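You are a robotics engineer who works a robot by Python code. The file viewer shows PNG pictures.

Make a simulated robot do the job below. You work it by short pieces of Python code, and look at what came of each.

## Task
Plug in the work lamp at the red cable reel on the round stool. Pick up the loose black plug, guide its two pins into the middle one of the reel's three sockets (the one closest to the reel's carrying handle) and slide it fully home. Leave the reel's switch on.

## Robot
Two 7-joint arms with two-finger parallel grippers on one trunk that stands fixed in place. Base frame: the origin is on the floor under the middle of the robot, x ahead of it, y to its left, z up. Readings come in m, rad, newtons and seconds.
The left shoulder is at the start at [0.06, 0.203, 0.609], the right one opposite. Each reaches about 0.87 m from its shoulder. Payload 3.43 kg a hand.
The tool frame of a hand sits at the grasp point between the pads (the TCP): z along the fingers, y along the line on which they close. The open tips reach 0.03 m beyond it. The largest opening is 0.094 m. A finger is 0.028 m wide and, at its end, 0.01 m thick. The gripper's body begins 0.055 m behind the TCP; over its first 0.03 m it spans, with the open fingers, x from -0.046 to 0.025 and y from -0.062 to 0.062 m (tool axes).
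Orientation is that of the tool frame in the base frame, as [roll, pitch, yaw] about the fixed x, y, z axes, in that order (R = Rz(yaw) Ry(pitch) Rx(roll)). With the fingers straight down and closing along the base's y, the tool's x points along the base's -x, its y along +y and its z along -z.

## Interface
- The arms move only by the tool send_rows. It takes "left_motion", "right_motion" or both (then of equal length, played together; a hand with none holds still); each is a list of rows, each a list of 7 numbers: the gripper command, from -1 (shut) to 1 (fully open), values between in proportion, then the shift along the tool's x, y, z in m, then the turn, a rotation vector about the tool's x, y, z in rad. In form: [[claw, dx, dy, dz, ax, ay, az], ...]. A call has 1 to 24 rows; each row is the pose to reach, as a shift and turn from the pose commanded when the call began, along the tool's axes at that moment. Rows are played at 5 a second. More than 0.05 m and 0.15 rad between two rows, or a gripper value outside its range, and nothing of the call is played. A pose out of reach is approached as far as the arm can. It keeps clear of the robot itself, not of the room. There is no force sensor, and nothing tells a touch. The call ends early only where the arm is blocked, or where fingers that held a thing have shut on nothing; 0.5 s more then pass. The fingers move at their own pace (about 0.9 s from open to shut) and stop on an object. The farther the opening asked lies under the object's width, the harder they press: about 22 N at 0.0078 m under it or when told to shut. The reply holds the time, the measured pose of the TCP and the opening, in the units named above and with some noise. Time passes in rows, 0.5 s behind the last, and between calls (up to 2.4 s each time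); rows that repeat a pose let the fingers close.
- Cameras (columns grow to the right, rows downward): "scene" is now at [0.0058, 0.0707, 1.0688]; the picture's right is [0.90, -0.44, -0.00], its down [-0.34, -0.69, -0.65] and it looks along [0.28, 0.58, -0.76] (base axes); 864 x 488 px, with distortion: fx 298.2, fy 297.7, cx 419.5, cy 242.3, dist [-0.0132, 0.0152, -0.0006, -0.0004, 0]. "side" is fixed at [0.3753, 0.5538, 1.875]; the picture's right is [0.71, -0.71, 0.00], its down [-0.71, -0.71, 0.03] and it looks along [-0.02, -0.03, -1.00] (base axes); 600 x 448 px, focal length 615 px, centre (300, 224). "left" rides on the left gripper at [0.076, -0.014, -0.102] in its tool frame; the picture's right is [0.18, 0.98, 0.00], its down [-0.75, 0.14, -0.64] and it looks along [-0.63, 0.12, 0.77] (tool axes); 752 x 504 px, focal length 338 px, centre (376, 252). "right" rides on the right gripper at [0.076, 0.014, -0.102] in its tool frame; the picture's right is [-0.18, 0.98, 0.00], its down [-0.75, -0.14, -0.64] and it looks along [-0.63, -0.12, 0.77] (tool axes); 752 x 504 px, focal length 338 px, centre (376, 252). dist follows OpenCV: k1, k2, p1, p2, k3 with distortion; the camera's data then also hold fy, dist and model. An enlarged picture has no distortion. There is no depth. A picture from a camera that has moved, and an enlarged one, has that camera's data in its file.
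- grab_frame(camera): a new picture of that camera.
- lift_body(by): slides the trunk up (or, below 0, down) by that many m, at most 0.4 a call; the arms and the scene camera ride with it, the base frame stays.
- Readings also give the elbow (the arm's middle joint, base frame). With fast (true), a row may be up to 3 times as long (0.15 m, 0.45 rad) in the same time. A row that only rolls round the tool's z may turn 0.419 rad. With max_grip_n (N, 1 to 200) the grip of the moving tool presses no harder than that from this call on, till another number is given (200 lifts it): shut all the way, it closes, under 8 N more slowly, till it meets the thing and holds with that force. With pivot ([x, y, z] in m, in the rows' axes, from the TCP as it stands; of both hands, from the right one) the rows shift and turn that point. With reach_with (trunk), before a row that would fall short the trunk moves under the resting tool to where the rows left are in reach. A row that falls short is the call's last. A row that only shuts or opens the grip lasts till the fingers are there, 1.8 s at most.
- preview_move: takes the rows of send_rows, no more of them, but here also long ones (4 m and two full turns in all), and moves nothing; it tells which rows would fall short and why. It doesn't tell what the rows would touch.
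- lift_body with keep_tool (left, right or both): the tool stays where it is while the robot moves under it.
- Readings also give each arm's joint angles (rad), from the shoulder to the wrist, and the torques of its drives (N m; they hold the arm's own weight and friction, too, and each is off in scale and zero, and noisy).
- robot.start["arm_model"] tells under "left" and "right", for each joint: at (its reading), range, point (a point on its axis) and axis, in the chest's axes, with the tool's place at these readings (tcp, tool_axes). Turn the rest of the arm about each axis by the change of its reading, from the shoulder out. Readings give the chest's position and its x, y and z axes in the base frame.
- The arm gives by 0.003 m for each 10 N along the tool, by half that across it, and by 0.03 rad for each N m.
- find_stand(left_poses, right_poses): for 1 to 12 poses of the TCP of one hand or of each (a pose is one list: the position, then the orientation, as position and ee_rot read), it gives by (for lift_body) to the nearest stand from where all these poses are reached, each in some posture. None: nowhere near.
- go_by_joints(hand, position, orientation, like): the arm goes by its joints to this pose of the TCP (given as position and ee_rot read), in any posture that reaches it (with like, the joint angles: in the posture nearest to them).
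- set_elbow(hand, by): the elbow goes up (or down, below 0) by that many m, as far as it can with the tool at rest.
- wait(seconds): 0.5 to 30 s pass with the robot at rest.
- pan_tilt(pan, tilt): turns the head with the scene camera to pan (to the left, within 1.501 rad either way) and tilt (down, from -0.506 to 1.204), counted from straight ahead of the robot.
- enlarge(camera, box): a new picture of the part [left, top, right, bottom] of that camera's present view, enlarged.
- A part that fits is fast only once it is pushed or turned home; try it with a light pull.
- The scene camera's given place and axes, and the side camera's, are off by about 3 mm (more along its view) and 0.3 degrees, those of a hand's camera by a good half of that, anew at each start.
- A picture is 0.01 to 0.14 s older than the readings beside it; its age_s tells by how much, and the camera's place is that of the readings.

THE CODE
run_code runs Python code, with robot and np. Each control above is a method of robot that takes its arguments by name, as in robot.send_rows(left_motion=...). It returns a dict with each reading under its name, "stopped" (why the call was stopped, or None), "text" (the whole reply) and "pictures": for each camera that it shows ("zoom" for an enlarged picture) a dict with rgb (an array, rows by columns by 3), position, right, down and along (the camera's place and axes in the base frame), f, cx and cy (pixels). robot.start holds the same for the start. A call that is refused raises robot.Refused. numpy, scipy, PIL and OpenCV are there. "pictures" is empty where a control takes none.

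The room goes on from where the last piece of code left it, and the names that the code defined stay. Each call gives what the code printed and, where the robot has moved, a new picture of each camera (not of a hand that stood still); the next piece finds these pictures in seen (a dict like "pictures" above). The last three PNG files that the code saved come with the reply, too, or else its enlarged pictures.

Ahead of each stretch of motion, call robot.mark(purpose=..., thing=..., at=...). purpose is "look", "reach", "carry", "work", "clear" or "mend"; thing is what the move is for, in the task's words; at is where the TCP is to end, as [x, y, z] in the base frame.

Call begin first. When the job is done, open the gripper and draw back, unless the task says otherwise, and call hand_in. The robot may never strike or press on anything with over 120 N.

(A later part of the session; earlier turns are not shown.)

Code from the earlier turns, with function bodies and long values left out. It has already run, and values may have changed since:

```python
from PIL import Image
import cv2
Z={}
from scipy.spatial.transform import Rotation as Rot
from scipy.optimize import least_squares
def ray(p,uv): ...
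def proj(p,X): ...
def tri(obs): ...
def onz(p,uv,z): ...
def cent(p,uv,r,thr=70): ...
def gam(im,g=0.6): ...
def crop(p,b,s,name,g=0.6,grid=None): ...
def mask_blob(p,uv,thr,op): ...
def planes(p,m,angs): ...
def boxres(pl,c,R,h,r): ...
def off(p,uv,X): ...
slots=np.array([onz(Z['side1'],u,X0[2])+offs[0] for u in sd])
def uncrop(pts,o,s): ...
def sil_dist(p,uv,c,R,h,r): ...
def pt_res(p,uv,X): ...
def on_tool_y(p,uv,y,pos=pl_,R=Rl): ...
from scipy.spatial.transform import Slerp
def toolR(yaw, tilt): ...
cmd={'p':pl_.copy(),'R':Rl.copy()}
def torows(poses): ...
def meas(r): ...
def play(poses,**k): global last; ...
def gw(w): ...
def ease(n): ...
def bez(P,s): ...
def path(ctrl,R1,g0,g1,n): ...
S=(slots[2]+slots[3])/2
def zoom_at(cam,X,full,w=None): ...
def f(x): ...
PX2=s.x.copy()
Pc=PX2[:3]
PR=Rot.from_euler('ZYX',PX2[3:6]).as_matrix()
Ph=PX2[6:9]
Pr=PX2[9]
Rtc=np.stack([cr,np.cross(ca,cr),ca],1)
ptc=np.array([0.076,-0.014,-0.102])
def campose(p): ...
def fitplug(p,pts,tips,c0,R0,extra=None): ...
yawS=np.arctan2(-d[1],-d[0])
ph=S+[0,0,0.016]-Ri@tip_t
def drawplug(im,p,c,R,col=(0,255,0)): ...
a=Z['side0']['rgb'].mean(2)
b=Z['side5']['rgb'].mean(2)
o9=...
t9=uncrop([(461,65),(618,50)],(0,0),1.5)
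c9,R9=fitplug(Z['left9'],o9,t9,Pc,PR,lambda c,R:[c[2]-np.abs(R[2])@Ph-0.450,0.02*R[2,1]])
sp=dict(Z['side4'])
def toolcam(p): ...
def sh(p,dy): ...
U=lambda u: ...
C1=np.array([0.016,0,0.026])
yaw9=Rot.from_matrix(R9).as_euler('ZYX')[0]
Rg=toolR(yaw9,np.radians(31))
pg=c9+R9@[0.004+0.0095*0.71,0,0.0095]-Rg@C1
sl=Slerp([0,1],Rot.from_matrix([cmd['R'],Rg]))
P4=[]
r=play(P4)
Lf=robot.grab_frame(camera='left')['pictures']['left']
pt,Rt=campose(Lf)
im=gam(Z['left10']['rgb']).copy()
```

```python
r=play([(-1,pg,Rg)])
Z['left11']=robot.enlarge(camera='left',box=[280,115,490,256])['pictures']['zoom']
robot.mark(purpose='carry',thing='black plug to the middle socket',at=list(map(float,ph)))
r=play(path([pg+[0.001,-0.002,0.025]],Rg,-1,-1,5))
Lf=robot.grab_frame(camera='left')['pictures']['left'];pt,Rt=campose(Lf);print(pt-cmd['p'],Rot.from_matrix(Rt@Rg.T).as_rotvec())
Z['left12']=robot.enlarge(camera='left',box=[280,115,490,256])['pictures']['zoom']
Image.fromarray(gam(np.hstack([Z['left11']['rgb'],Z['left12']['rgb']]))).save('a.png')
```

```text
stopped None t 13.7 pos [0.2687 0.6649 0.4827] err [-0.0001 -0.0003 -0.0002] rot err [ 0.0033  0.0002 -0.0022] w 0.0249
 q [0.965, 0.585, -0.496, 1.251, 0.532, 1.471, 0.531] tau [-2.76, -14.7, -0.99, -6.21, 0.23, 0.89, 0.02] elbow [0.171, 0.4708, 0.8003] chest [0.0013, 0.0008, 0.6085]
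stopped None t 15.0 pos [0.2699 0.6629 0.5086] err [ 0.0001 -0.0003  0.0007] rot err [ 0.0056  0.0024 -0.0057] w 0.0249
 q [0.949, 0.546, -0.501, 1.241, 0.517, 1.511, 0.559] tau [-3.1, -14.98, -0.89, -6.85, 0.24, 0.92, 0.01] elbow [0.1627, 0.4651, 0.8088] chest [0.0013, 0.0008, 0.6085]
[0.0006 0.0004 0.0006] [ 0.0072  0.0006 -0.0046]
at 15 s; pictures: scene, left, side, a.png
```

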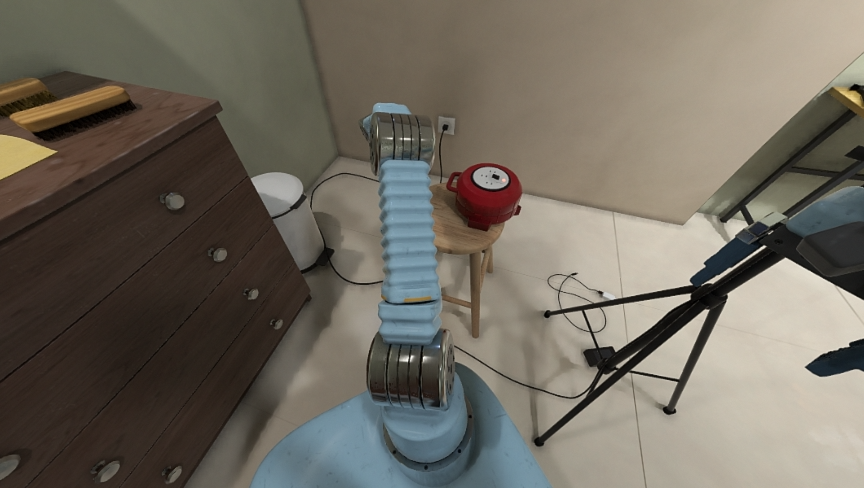

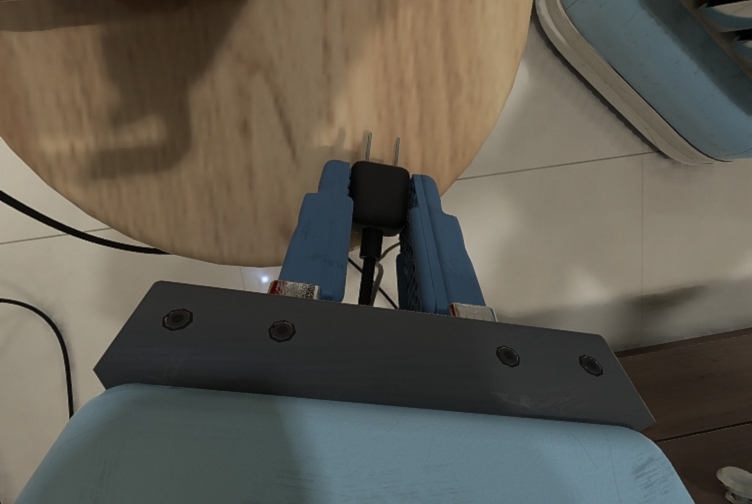

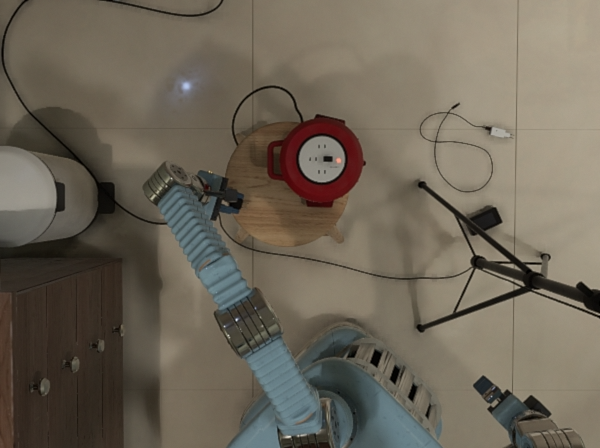

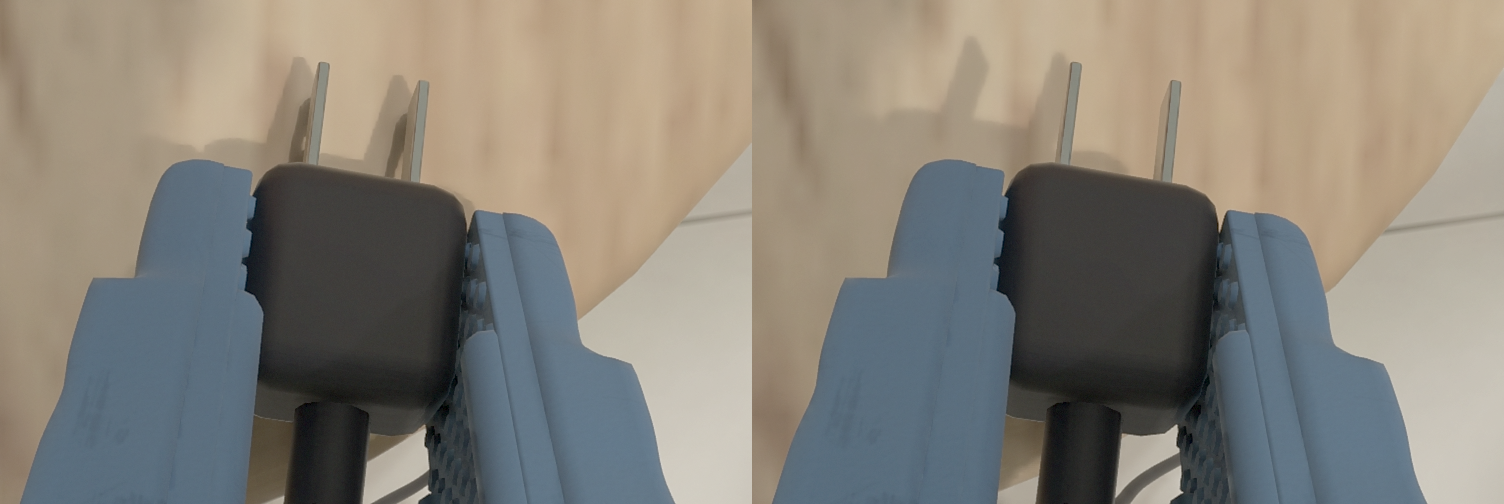

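```python
p11,R11=campose(Z['left11'])
ct=R11.T@(c9-p11);Rpt=R11.T@R9;print(ct,Rpt)
o12=np.array([(277,164),(303,163),(370,174),(436,185),(458,198),(466,218),(463,290),(458,368),(422,428),(408,434),(380,433),(280,421),(262,177)],float)
t12=np.array([(1076-752,62),(1176-752,80)],float)
c12,R12=fitplug(toolcam(Z['left12']),o12,t12,ct,Rpt);print(c12,R12)
ct=(ct+c12)/2;phi=np.arctan2(Rpt[0,0],Rpt[2,0]);print(np.degrees(phi))
Ri=toolR(yawS,-phi);tip_t=ct+Rpt@[Ph[0]+0.016,0,0]
ph=S+[0,0,0.016]-Ri@tip_t
p0=cmd['p'].copy()
P3=path([p0+[0.005,-0.005,0.12],ph+[-0.06,0,0.07],ph],Ri,-1,-1,24)
print(np.array([p+R@tip_t for g,p,R in P3])[8:])
robot.mark(purpose='carry',thing='black plug to the middle socket',at=list(map(float,ph)))
r=play(P3[:11])
Z['left13']=robot.enlarge(camera='left',box=[280,115,490,256])['pictures']['zoom']
dark=lambda p:p['rgb'][120:260,265:455].max(2)<60
dd=(dark(Z['left13'])^dark(Z['left12'])).sum()/190;print('shift px',dd)
if r['stopped'] is None and dd<6:
    r=play(P3[11:])
Lf=robot.grab_frame(camera='left')['pictures']['left'];pt,Rt=campose(Lf);print(pt-cmd['p'],Rot.from_matrix(Rt@cmd['R'].T).as_rotvec())
Z['left14']=robot.enlarge(camera='left',box=[280,115,490,256])['pictures']['zoom']
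Image.fromarray(gam(np.hstack([Z['left13']['rgb'],Z['left14']['rgb']]))).save('a.png')
```

```text
[0.0021 0.0008 0.0231] [[ 0.583  -0.0052  0.8125]
 [-0.0037 -1.     -0.0038]
 [ 0.8125 -0.0008 -0.583 ]]
rms 0.09260136567392026
[0.0017 0.0003 0.0235] [[ 0.5787 -0.004   0.8155]
 [-0.0095 -1.      0.0019]
 [ 0.8155 -0.0088 -0.5787]]
35.65920915951033
[[0.3162 0.6155 0.5637]
 [0.326  0.6123 0.5737]
 [0.3368 0.609  0.5823]
 [0.3485 0.6058 0.5895]
 [0.3609 0.6028 0.595 ]
 [0.3739 0.6001 0.5989]
 [0.3872 0.5977 0.6011]
 [0.4006 0.5958 0.6015]
 [0.414  0.5946 0.5999]
 [0.4273 0.5941 0.5965]
 [0.439  0.5943 0.5915]
 [0.4483 0.5951 0.5861]
 [0.4553 0.5961 0.5811]
 [0.4601 0.5971 0.577 ]
 [0.4629 0.5977 0.5744]
 [0.4638 0.598  0.5735]]
stopped None t 17.6 pos [0.3293 0.6291 0.6284] err [-0.0003 -0.0012 -0.0001] rot err [-0.      0.0016 -0.0027] w 0.0249
 q [0.583, 0.157, -0.447, 1.466, 0.08, 1.173, 0.429] tau [-2.54, -11.06, 0.91, -7.09, 0.23, -0.33, -0.08] elbow [0.124, 0.3764, 0.9034] chest [0.0013, 0.0005, 0.6085]
shift px 0.2578947368421053
stopped None t 21.1 pos [0.4549 0.5892 0.6239] err [-0.0007  0.      0.0006] rot err [-0.0006 -0.0058  0.0023] w 0.0249
 q [0.319, 0.091, -0.323, 1.799, -0.628, 0.473, 0.525] tau [-3.82, -8.99, 1.96, -7.45, -0.09, -1.22, -0.04] elbow [0.117, 0.3488, 0.9173] chest [0.0014, 0.0004, 0.6085]
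[-0.0024  0.0002 -0.0001] [ 0.0014 -0.0064  0.0036]
at 21 s; pictures: scene, left, side, a.png
```

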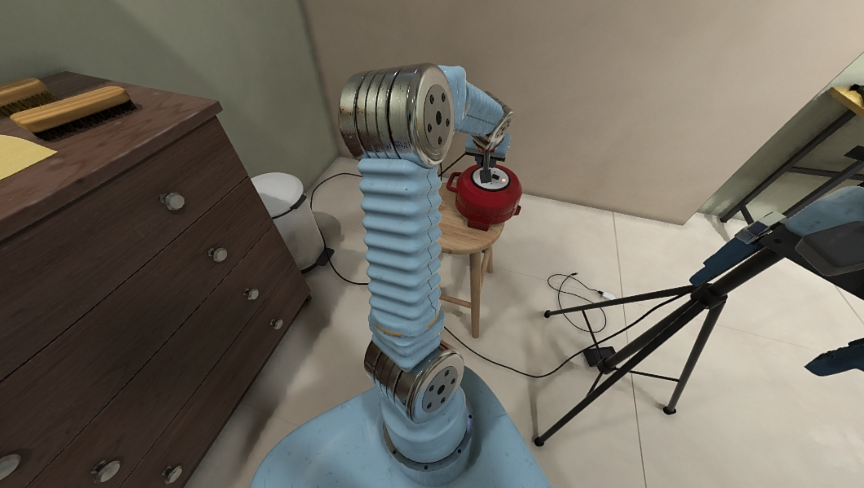

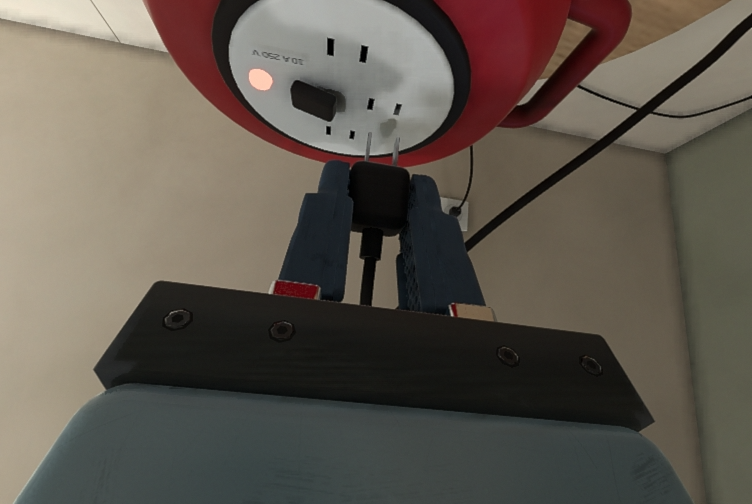

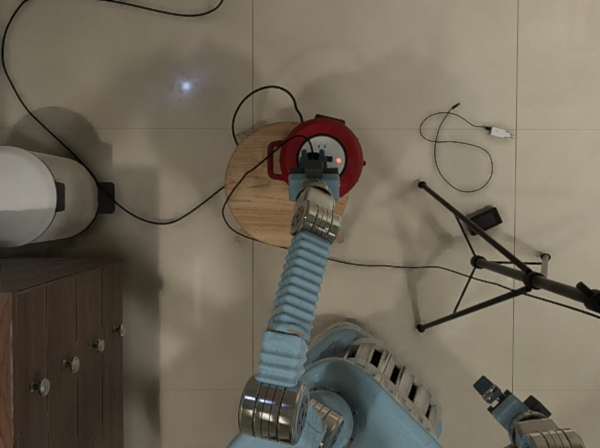

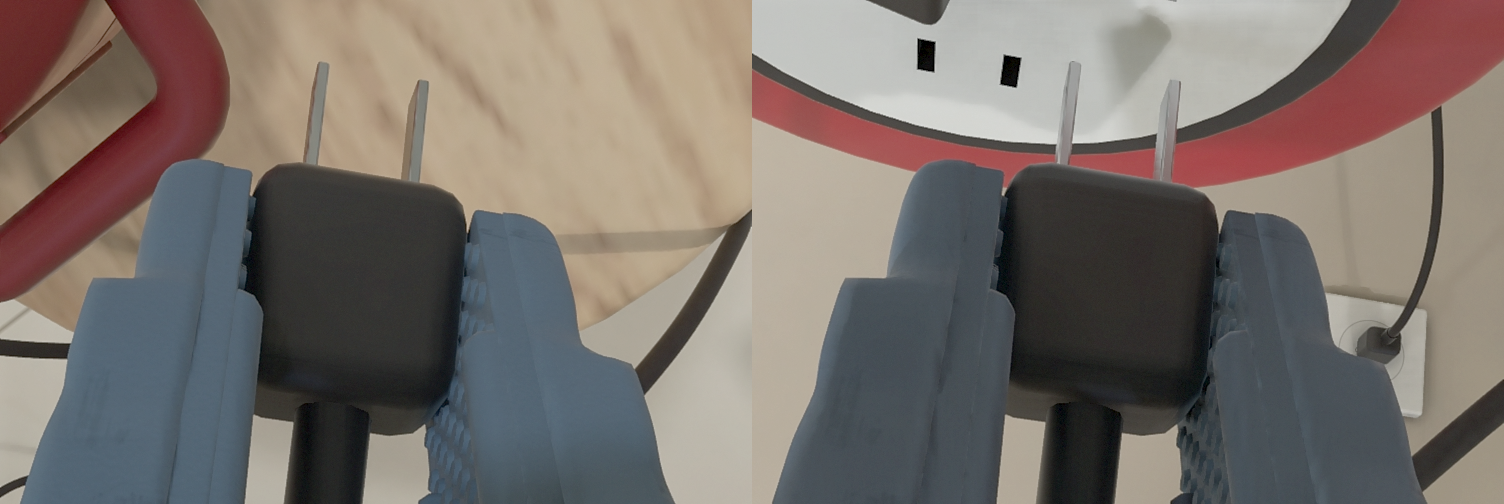

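```python
Z['h1']=robot.enlarge(camera='left',box=[305,90,430,174])['pictures']['zoom']
Z['h2']=robot.enlarge(camera='left',box=[285,32,410,116])['pictures']['zoom']
Z['side6']=robot.enlarge(camera='side',box=[265,115,365,190])['pictures']['zoom']
crop(Z['h1'],(330,30,630,480),2.5,'a.png',1);crop(Z['h2'],(0,0,752,504),1.5,'b.png',1);crop(Z['side6'],(0,0,600,448),2,'c.png')
print(proj(Z['h1'],slots),proj(Z['h2'],slots))
print(proj(toolcam(Z['h1']),np.array([ct+Rpt@[Ph[0]+.016,s*.00635,z] for s in(1,-1) for z in (.0032,-.0032)])))
print({k:v for k,v in Z['h1'].items() if k!='rgb'},{k:v for k,v in Z['h2'].items() if k!='rgb'})
```

```text
[[ 355.5058 -189.9611]
 [ 158.3005 -232.9271]
 [ 553.5442  133.1142]
 [ 393.8801  100.6657]
 [ 282.3861  281.0267]
 [ 143.7991  254.8848]] [[475.5058 158.0389]
 [278.3005 115.0729]
 [673.5442 481.1142]
 [513.8801 448.6657]
 [402.3861 629.0267]
 [263.7991 602.8848]]
[[398.6614 252.5752]
 [387.476  301.2934]
 [567.972  283.2689]
 [550.2261 330.3187]]
{'position': array([0.3775, 0.4934, 0.6612]), 'right': array([-0.8024,  0.5861, -0.1122]), 'down': array([0.0617, 0.2683, 0.9614]), 'along': array([ 0.5936,  0.7645, -0.2514]), 'f': 2027.7, 'cx': 427.0, 'cy': 972.0, 'age_s': 0.084} {'position': array([0.3775, 0.4934, 0.6612]), 'right': array([-0.8024,  0.5861, -0.1122]), 'down': array([0.0617, 0.2683, 0.9614]), 'along': array([ 0.5936,  0.7645, -0.2514]), 'f': 2027.7, 'cx': 547.0, 'cy': 1320.0, 'age_s': 0.084}
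at 21 s; pictures: a.png, b.png, c.png
```

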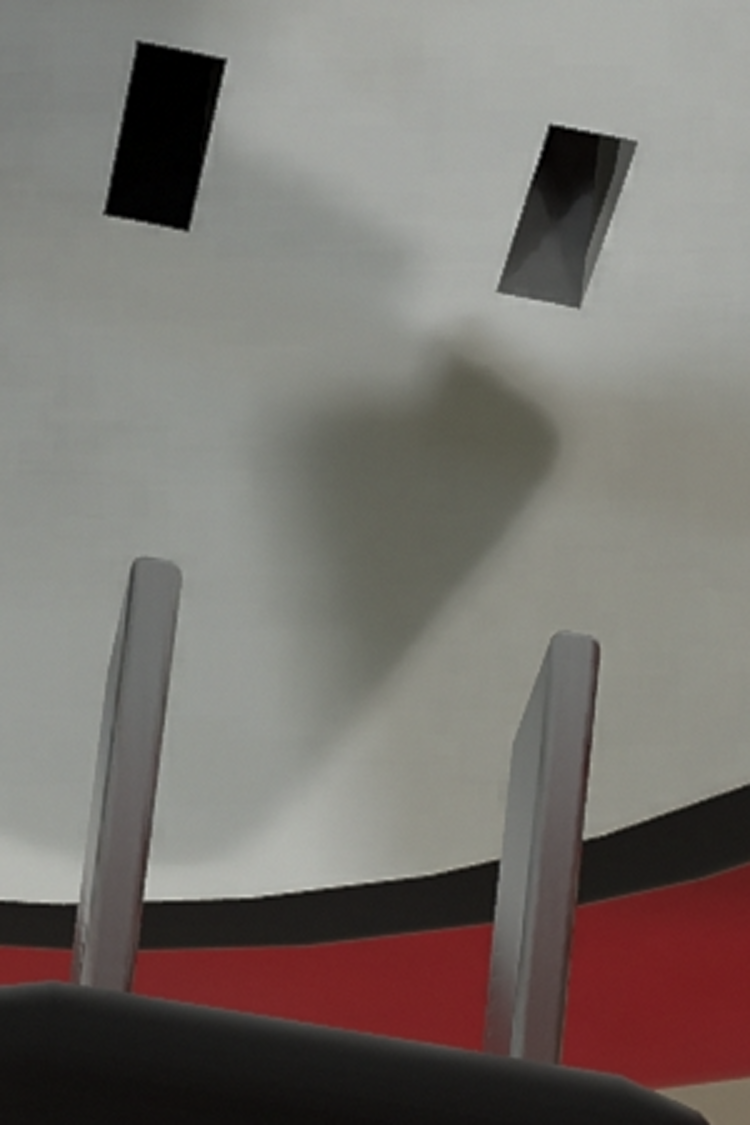

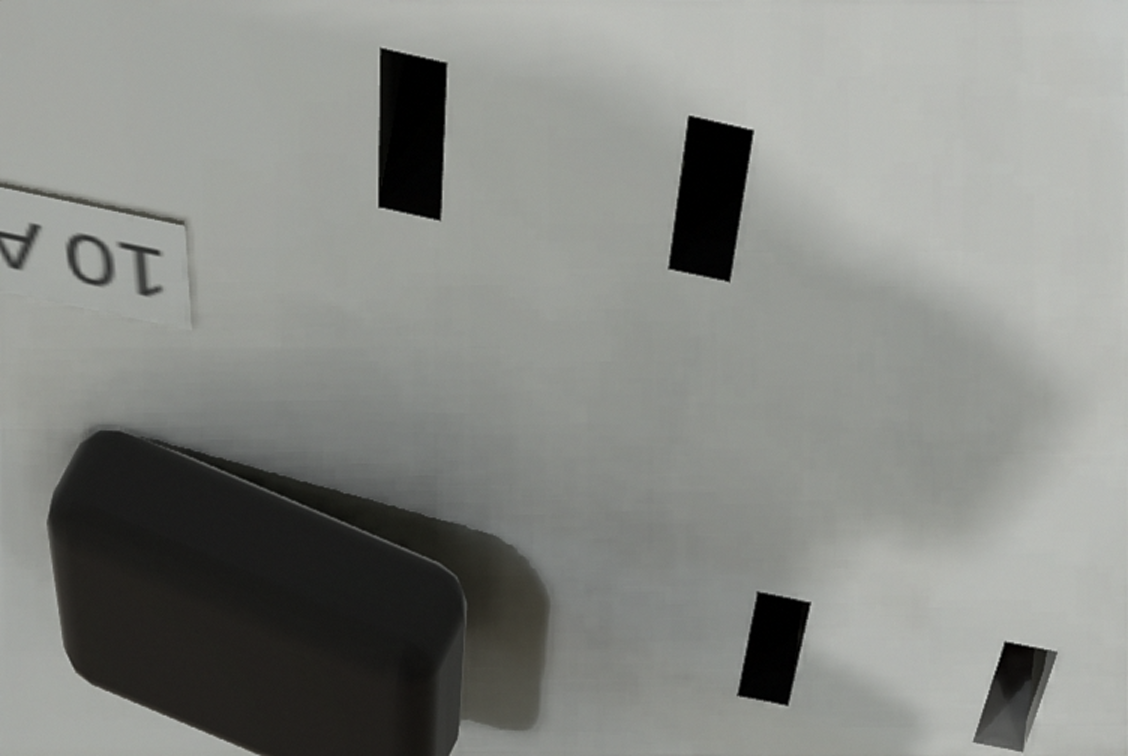

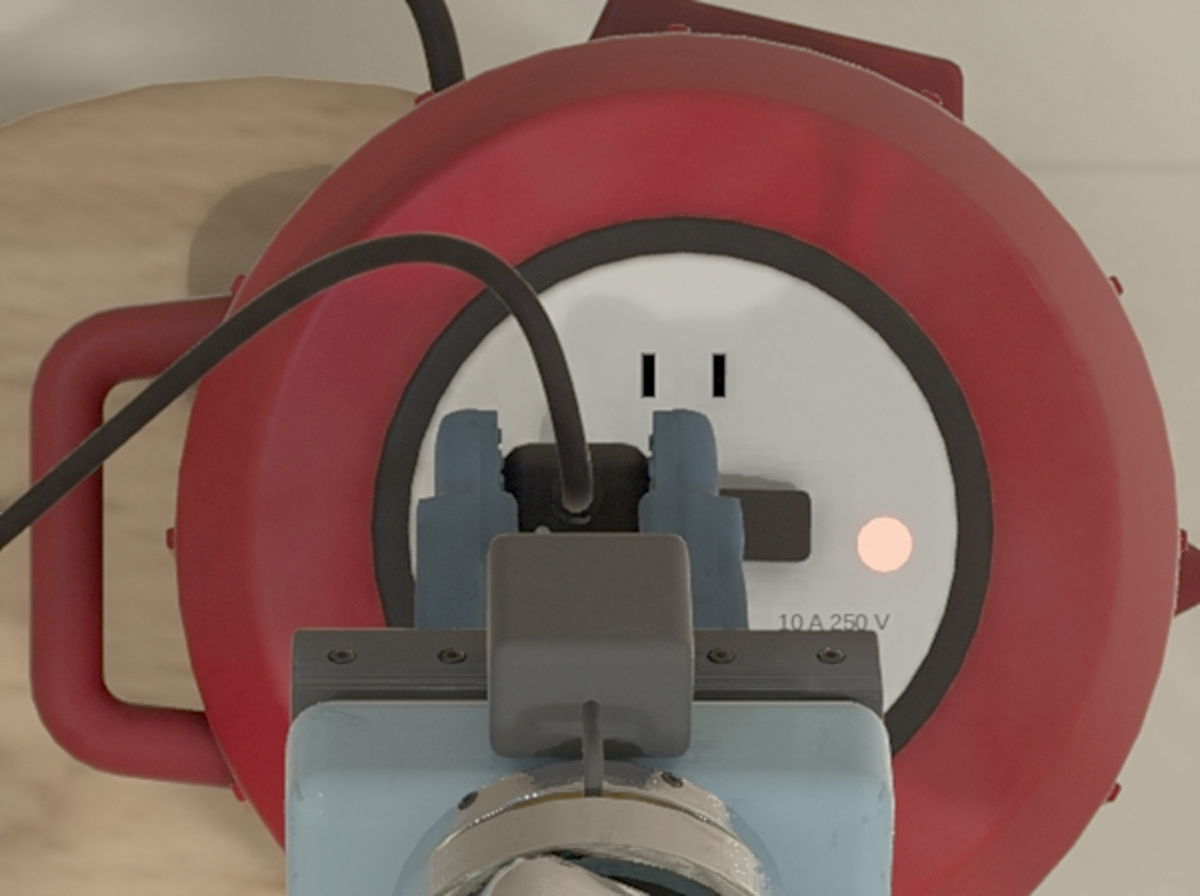

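```python
from scipy.ndimage import map_coordinates,gaussian_filter
def edge(p,u,n,L=4):
    g=gaussian_filter(p['rgb'].astype(float),(0.5,0.5,0));t=np.arange(-L,L+.01,.1);n=np.array(n,float)/np.linalg.norm(n)
    v=np.stack([map_coordinates(g[...,c],[u[1]+t*n[1],u[0]+t*n[0]],order=3) for c in range(3)],1)
    d=np.linalg.norm(np.gradient(v,axis=0),axis=1);return np.array(u)+n*t[np.argmax(d)]
cs={3:('h1',uncrop([(136,40),(227,58),(189,231),(104,214)],(330,30),2.5)),2:('h1',uncrop([(549,124),(638,141),(581,308),(497,292)],(330,30),2.5)),
    1:('h2',U([(380,47),(447,62),(441,221),(378,207)])),0:('h2',U([(688,115),(754,129),(730,282),(668,269)]))}
far=[cent(Z['h1'],u,40,60) for u in [(283,272),(144,246)]];print(far)
def slotpts(x,i):
    R=Rot.from_euler('ZYX',[x[3],x[8],x[9]]).as_matrix() # x toward the robot, y toward the handle
    R=R@np.diag([1,-1,1])
    c={2:(0,.00635),3:(0,-.00635),0:(x[4],-x[5]+.00635),1:(x[4],-x[5]-.00635),4:(-x[4],-x[5]+.00635),5:(-x[4],-x[5]-.00635)}[i]
    return np.array([x[:3]+R@[c[0]+a*x[6],c[1]+b*x[7],0] for a,b in[(1,-1),(1,1),(-1,1),(-1,-1)]])
def f(x):
    return np.concatenate([(proj(Z[k],slotpts(x,i))-u).ravel() for i,(k,u) in cs.items()]+[2*(proj(Z['h1'],slotpts(x,4+j)).mean(0)-far[j]) for j in(0,1)]+[x[8:]*100])
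s=least_squares(f,list(S)+[yawS,.027,.019,.004,.0014,0,0],x_scale=[.001]*3+[.01]+[.001]*4+[.01]*2);SX=s.x
print(SX*1000,np.degrees(SX[3]),np.std(s.fun),S)
# pins
E=[]
for (a,b,sy) in [((181,590),(146,885),1),((599,660),(585,820),-1),((111,660),(80,885),1),((513,752),(501,850),-1),((546,660),(519,728),-1)]:
    a,b=uncrop([a,b],(330,30),2.5)
    for t in np.linspace(0,1,8): E.append((edge(Z['h1'],a+(b-a)*t,(1,0.15),2.5),sy))
for u,sy in [((150,557),1),((162,559),1),((570,631),-1),((582,633),-1)]: E.append((edge(Z['h1'],uncrop(u,(330,30),2.5),(-.15,1),3),sy))
tc=toolcam(Z['h1'])
def sd2(p,uv,c,R,h,r):
    o,d=ray(p,uv);o=R.T@(o-c);d=R.T@d
    t=-o@d+np.linspace(-0.012,0.012,2401)
    q=np.abs(o+t[:,None]*d)-(np.array(h)-r)
    return np.min(np.linalg.norm(np.maximum(q,0),axis=1)+np.minimum(q.max(1),0))-r
def f(x):
    R=Rpt@Rot.from_rotvec(x[3:6]).as_matrix()
    return np.array([sd2(tc,u,x[:3]+R@[-.008,sy*.00635,0],R,[.008,.00318,x[6]],.0004) for u,sy in E]+list(x[3:6]*0.002))*1000
s=least_squares(f,list(tip_t)+[0,0,0,.00075],x_scale=[.001]*3+[.02]*3+[.001]);print(s.x*1000,np.std(s.fun),tip_t*1000)
tip2=s.x[:3];Rp2=Rpt@Rot.from_rotvec(s.x[3:6]).as_matrix()
H=Rot.from_euler('Z',SX[3]).as_matrix()
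for tp,Rp in[(tip_t,Rpt),(tip2,Rp2)]: print('tip rel socket mm',H.T@(pt+Rt@tp-SX[:3])*1000,'\n',H.T@Rt@Rp)
print('C1 in plug',Rpt.T@(C1-ct))
```

```text
[array([283.3477, 268.9378]), array([141.5577, 242.257 ])]
[  463.4503   597.4917   556.5294 -2352.9475    27.1998    19.1542     4.091      1.3737    -0.0734     0.4613] -134.81396246179554 0.1591932853864041 [0.4638 0.598  0.5575]
[ 35.7057  -4.1124   8.3031 -11.6644  62.2603 -19.7128   0.0049] 0.021300336095696138 [19.2742  0.4475 47.5117]
tip rel socket mm [ 0.6839 -1.7495 16.9511] 
 [[-0.0055 -0.0038  1.    ]
 [ 0.0073  1.      0.0038]
 [-1.      0.0073 -0.0055]]
tip rel socket mm [37.0144  2.7333 39.044 ] 
 [[-0.0676 -0.0161  0.9976]
 [-0.013   0.9998  0.0153]
 [-0.9976 -0.012  -0.0677]]
C1 in plug [0.0104 0.0005 0.0099]
at 21 s; pictures: none, as the robot has not moved
```

```python
Eu=np.array([e[0] for e in E])
def inplug(u,t):
    o,d=ray(tc,u);o=Rpt.T@(o-tip_t);d=Rpt.T@d;return o+d*(t-o[2])/d[2]
for dt in [-0.002,-0.001,0,0.001,0.002]:
    g=[np.array([inplug(u,t+dt) for u in Eu[i*8:i*8+8]])*1000 for i,t in enumerate([.0028,.0028,-.0028,-.0028])]
    tp=np.array([inplug(u,.003+dt) for u in Eu[40:]])*1000
    print(dt,'R edges',g[0][:,1].mean()-g[1][:,1].mean(),'L edges',g[2][:,1].mean()-g[3][:,1].mean(),'centre',np.mean([a[:,1].mean() for a in g]),'tip a',tp[:,0])
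    if dt==0:
        for a in g: print(a[:,:2].T)
```

```text
-0.002 R edges 12.776201015469745 L edges 12.763980233675385 centre 0.2512028972436353 tip a [1.373  1.4043 1.3155 1.3985]
-0.001 R edges 12.679779927018627 L edges 12.671557421897644 centre 0.35502192684741374 tip a [0.6948 0.7259 0.6378 0.7202]
0 R edges 12.58335883856751 L edges 12.579134610119905 centre 0.4588409564511917 tip a [ 0.0167  0.0475 -0.04    0.0418]
[[ -0.7594  -2.1719  -3.5777  -4.9765  -6.3688  -7.754   -9.1329 -10.5051]
 [  5.9939   5.9884   5.9902   5.9847   5.9865   5.9739   5.9757   5.9703]]
[[-0.5758 -1.3469 -2.1161 -2.883  -3.6479 -4.4103 -5.1708 -5.9299]
 [-6.6042 -6.5967 -6.5893 -6.5893 -6.5893 -6.6041 -6.6189 -6.6115]]
[[ 0.1816 -0.935  -2.047  -3.1533 -4.2571 -5.3555 -6.4512 -7.5424]
 [ 7.4909  7.5243  7.5425  7.5078  7.526   7.499   7.5171  7.5202]]
[[-0.5093 -0.9983 -1.4851 -1.9729 -2.4593 -2.9439 -3.4292 -3.9119]
 [-5.0713 -5.0552 -5.0854 -5.0538 -5.0455 -5.0679 -5.0442 -5.082 ]]
0.001 R edges 12.486937750116393 L edges 12.486711798342164 centre 0.5626599860549697 tip a [-0.6615 -0.6309 -0.7178 -0.6366]
0.002 R edges 12.390516661665275 L edges 12.394288986564424 centre 0.6664790156587479 tip a [-1.3397 -1.3094 -1.3955 -1.315 ]
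at 21 s; pictures: none, as the robot has not moved
```

```python
tipT=tip_t+Rpt@[0.00085,0.00033,-0.00122];S2=SX[:3].copy()
Rgoal=H@np.array([[0,0,1],[0,1,0],[-1,0,0.]])
def state(show=True):
    global pt,Rt,hz
    hz=robot.enlarge(camera='left',box=[305,105,430,189])['pictures']['zoom']
    pt,Rt=campose(hz);e=H.T@(pt+Rt@tipT-S2);er=H.T@Rot.from_matrix(Rt@Rpt@Rgoal.T).as_rotvec()
    print('tip rel socket mm',e*1000,'rot',er)
    im=hz['rgb'].copy();im=gam(im,0.75);im=cv2.resize(im,None,fx=2,fy=2,interpolation=cv2.INTER_CUBIC)
    for i in range(2,6):
        for u in proj(hz,slotpts(SX,i)): cv2.circle(im,tuple(np.round((u+.5)*2-.5).astype(int)),2,(0,255,0),-1)
    for sy in(1,-1):
        u=proj(hz,pt+Rt@(tipT+Rpt@[0,sy*.00635,.003]));cv2.circle(im,tuple(np.round((u+.5)*2-.5).astype(int)),2,(255,255,0),-1)
    Image.fromarray(im).save('a.png');return e,er
e,er=state()
def corrected(e,er,goal,rot=True):
    dR=Rot.from_rotvec(-H@er*(1 if rot else 0)).as_matrix()
    R=dR@cmd['R'];tip=cmd['p']+cmd['R']@tipT+H@(np.array(goal)-e)
    return tip-R@tipT,R
p1,R1=corrected(e,er,[0,0,0.0025])
robot.mark(purpose='work',thing='guide the pins into the middle socket',at=list(map(float,p1-[0,0,0.012])))
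r=play(path([p1+[0,0,0.006],p1],R1,-1,-1,5))
e,er=state()
```

```text
tip rel socket mm [-0.5421 -1.418  16.1103] rot [0.0073 0.0055 0.0038]
stopped None t 22.5 pos [0.457  0.5879 0.6106] err [0.0003 0.0002 0.0008] rot err [ 0.0016 -0.0043 -0.0008] w 0.0249
 q [0.319, 0.11, -0.332, 1.817, -0.651, 0.442, 0.546] tau [-4.0, -9.17, 1.9, -7.5, -0.06, -1.14, -0.05] elbow [0.1277, 0.3504, 0.9127] chest [0.0015, 0.0004, 0.6085]
tip rel socket mm [-0.7433 -0.1435  3.7011] rot [-0.0017 -0.0007 -0.0048]
at 22 s; pictures: scene, left, side, a.png
```

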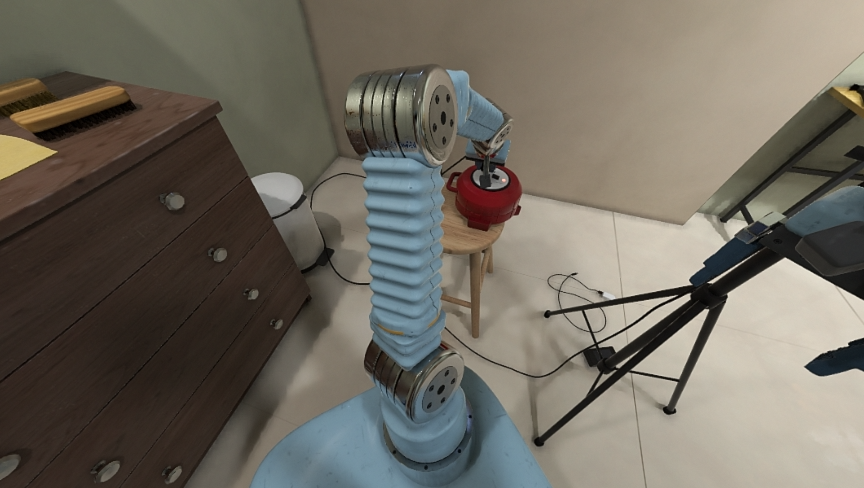

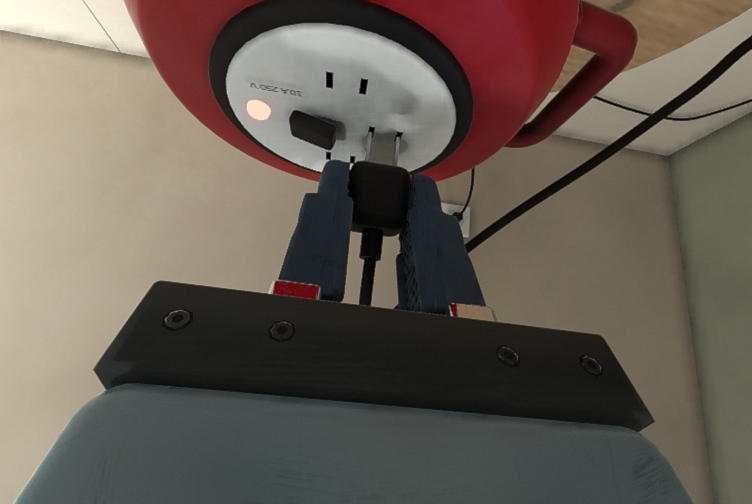

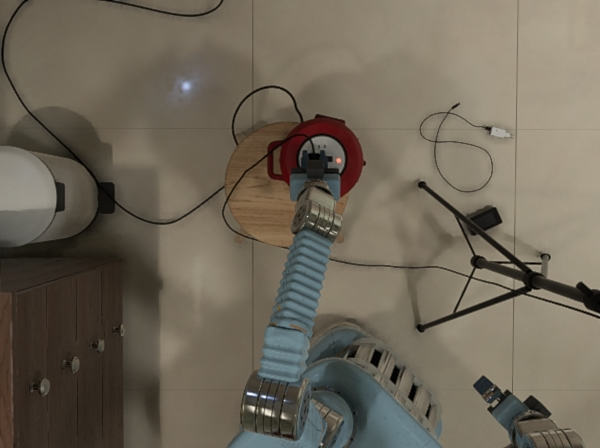

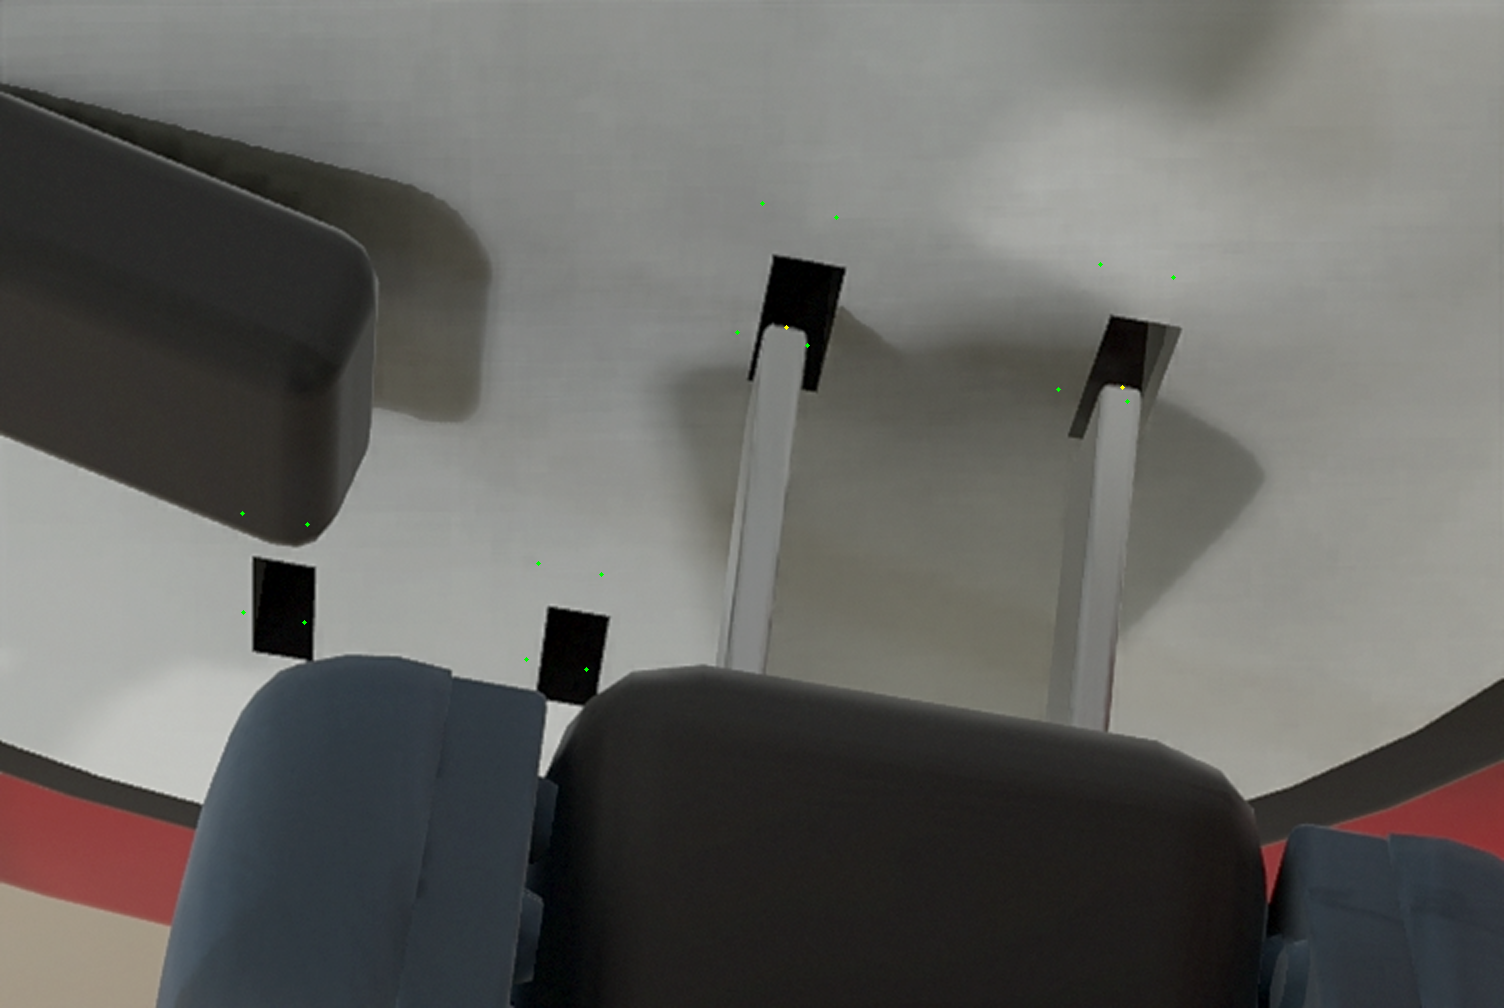

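```python
SL={i:(slotpts(SX,i)-S2)@H for i in range(6)}   # slot corners in the socket frame
def vis(show=True):
    global hz,hz2
    hz=robot.enlarge(camera='left',box=[305,105,430,189])['pictures']['zoom']
    pt,Rt=campose(hz)
    full=robot.grab_frame(camera='left')['pictures']['left']
    hz2=zoom_at('left',(slots[0]+slots[1])/2+[0.006,0.006,0],full)
    a,b=toolcam(hz),toolcam(hz2)
    R0=Rt.T@H;c0=Rt.T@(S2-pt)
    # coarse: near-socket blobs
    g=(hz2['rgb'].max(2)<35).astype(np.uint8);n,l,st,ce=cv2.connectedComponentsWithStats(g)
    ce=ce[(st[:,4]>1500)&(st[:,4]<9000)];u=proj(b,c0+R0@SL[0].mean(0));m=ce[np.argmin(np.linalg.norm(ce-u,axis=1))]
    c0=c0-off(b,m,c0+R0@SL[0].mean(0));x=np.r_[c0,0,0,0]
    use=[(b,0,0,(.2,.8)),(b,0,1,(.1,.9)),(b,0,2,(.2,.8)),(b,0,3,(.1,.9)),(b,1,0,(.2,.8)),(b,1,1,(.1,.9)),(b,1,2,(.2,.8)),(b,1,3,(.1,.9)),
         (a,3,0,(.2,.8)),(a,3,1,(.05,.25)),(a,3,3,(.75,.95)),(a,2,0,(.15,.5)),(a,2,3,(.75,.95))]+([(a,5,0,(.2,.8)),(a,5,1,(.1,.7)),(a,5,3,(.3,.9)),(a,4,0,(.2,.8)),(a,4,1,(.1,.6)),(a,4,3,(.4,.9))] if usefar else [])
    for L in (8,4):
        R=Rot.from_rotvec(x[3:]).as_matrix()@R0;obs=[]
        for p,i,k,(t0,t1) in use:
            q=proj(p,x[:3]+SL[i]@R.T);A_,B_=q[k],q[(k+1)%4];d=B_-A_
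            for t in np.linspace(t0,t1,6): obs.append((p,i,k,edge(p,A_+d*t,(d[1],-d[0]),L)))
        def f(y):
            R=Rot.from_rotvec(y[3:]).as_matrix()@R0;res=[]
            for p,i,k,u in obs:
                q=proj(p,y[:3]+SL[i]@R.T);d=q[(k+1)%4]-q[k];d/=np.linalg.norm(d);v=u-q[k];res.append(d[0]*v[1]-d[1]*v[0])
            return np.r_[res,y[3:]*150]
        s=least_squares(f,x,x_scale=[.001]*3+[.01]*3,loss='soft_l1',f_scale=0.5);x=s.x
    R=Rot.from_rotvec(x[3:]).as_matrix()@R0
    e=R.T@(tipT-x[:3]);er=Rot.from_matrix(R.T@Rpt@(H.T@Rgoal).T).as_rotvec()
    print('VIS tip rel socket mm',e*1000,'rot',er,'rms',np.std(s.fun),' by readings',H.T@(pt+Rt@tipT-S2)*1000)
    im=cv2.resize(gam(hz['rgb'],0.75),None,fx=2,fy=2,interpolation=cv2.INTER_CUBIC)
    for i in range(6):
        for u in proj(a,x[:3]+SL[i]@R.T): cv2.circle(im,tuple(np.round((u+.5)*2-.5).astype(int)),2,(0,255,0),-1)
    for sy in(1,-1):
        u=proj(a,tipT+Rpt@[0,sy*.00635,.003]);cv2.circle(im,tuple(np.round((u+.5)*2-.5).astype(int)),2,(255,255,0),-1)
    for u in [(633,673),(705,665),(1157,740),(1221,771)]: cv2.circle(im,u,2,(255,0,255),-1)
    Image.fromarray(im).save('a.png');return e,er
usefar=True
for i in range(3): e,er=vis()
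```

```text
VIS tip rel socket mm [-0.1753  0.4912  2.0627] rot [-0.0008 -0.0006 -0.0042] rms 0.1688150483979924  by readings [-0.7433 -0.1435  3.7011]
VIS tip rel socket mm [-0.1758  0.4911  2.0621] rot [-0.0008 -0.0006 -0.0042] rms 0.16924635353324324  by readings [-0.7433 -0.1435  3.7011]
VIS tip rel socket mm [-0.1767  0.491   2.0619] rot [-0.0008 -0.0006 -0.0042] rms 0.17029487749792316  by readings [-0.7433 -0.1435  3.7011]
at 22 s; pictures: a.png
```

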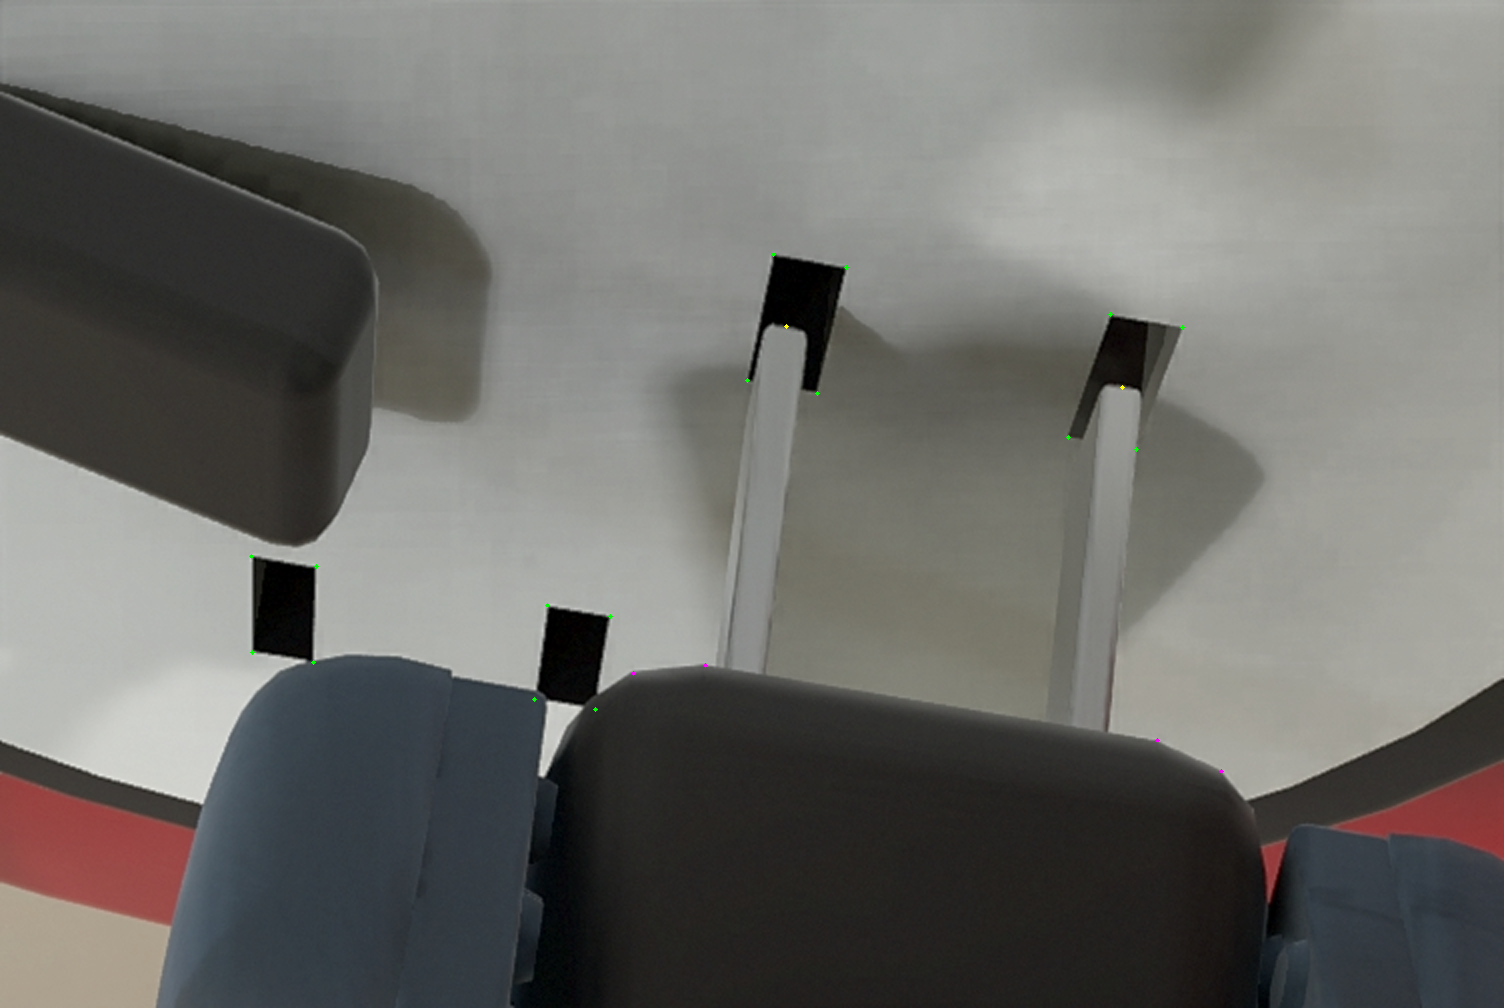

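```python
Z['h3']=hz
pa,Ra=corrected(e,er,[0,0,0.001],rot=False)
r=play([(-1,pa-[0,0,dz],Ra) for dz in (0,0.0012,0.0027,0.0044,0.006)])
usefar=False
e,er=vis()
```

```text
stopped None t 23.7 pos [0.4551 0.5887 0.6053] err [-0.0011  0.0007  0.0026] rot err [ 0.0044 -0.0072 -0.0008] w 0.0249
 q [0.318, 0.117, -0.339, 1.829, -0.668, 0.422, 0.564] tau [-4.38, -7.75, 1.72, -5.77, -0.03, -0.81, 0.03] elbow [0.1274, 0.3496, 0.9181] chest [0.0013, 0.0003, 0.6086]
VIS tip rel socket mm [ 0.0848  0.0673 -3.6891] rot [-0.001   0.0017 -0.004 ] rms 0.3191099373155544  by readings [-0.5667  1.7679 -2.512 ]
at 24 s; pictures: scene, left, side, a.png
```

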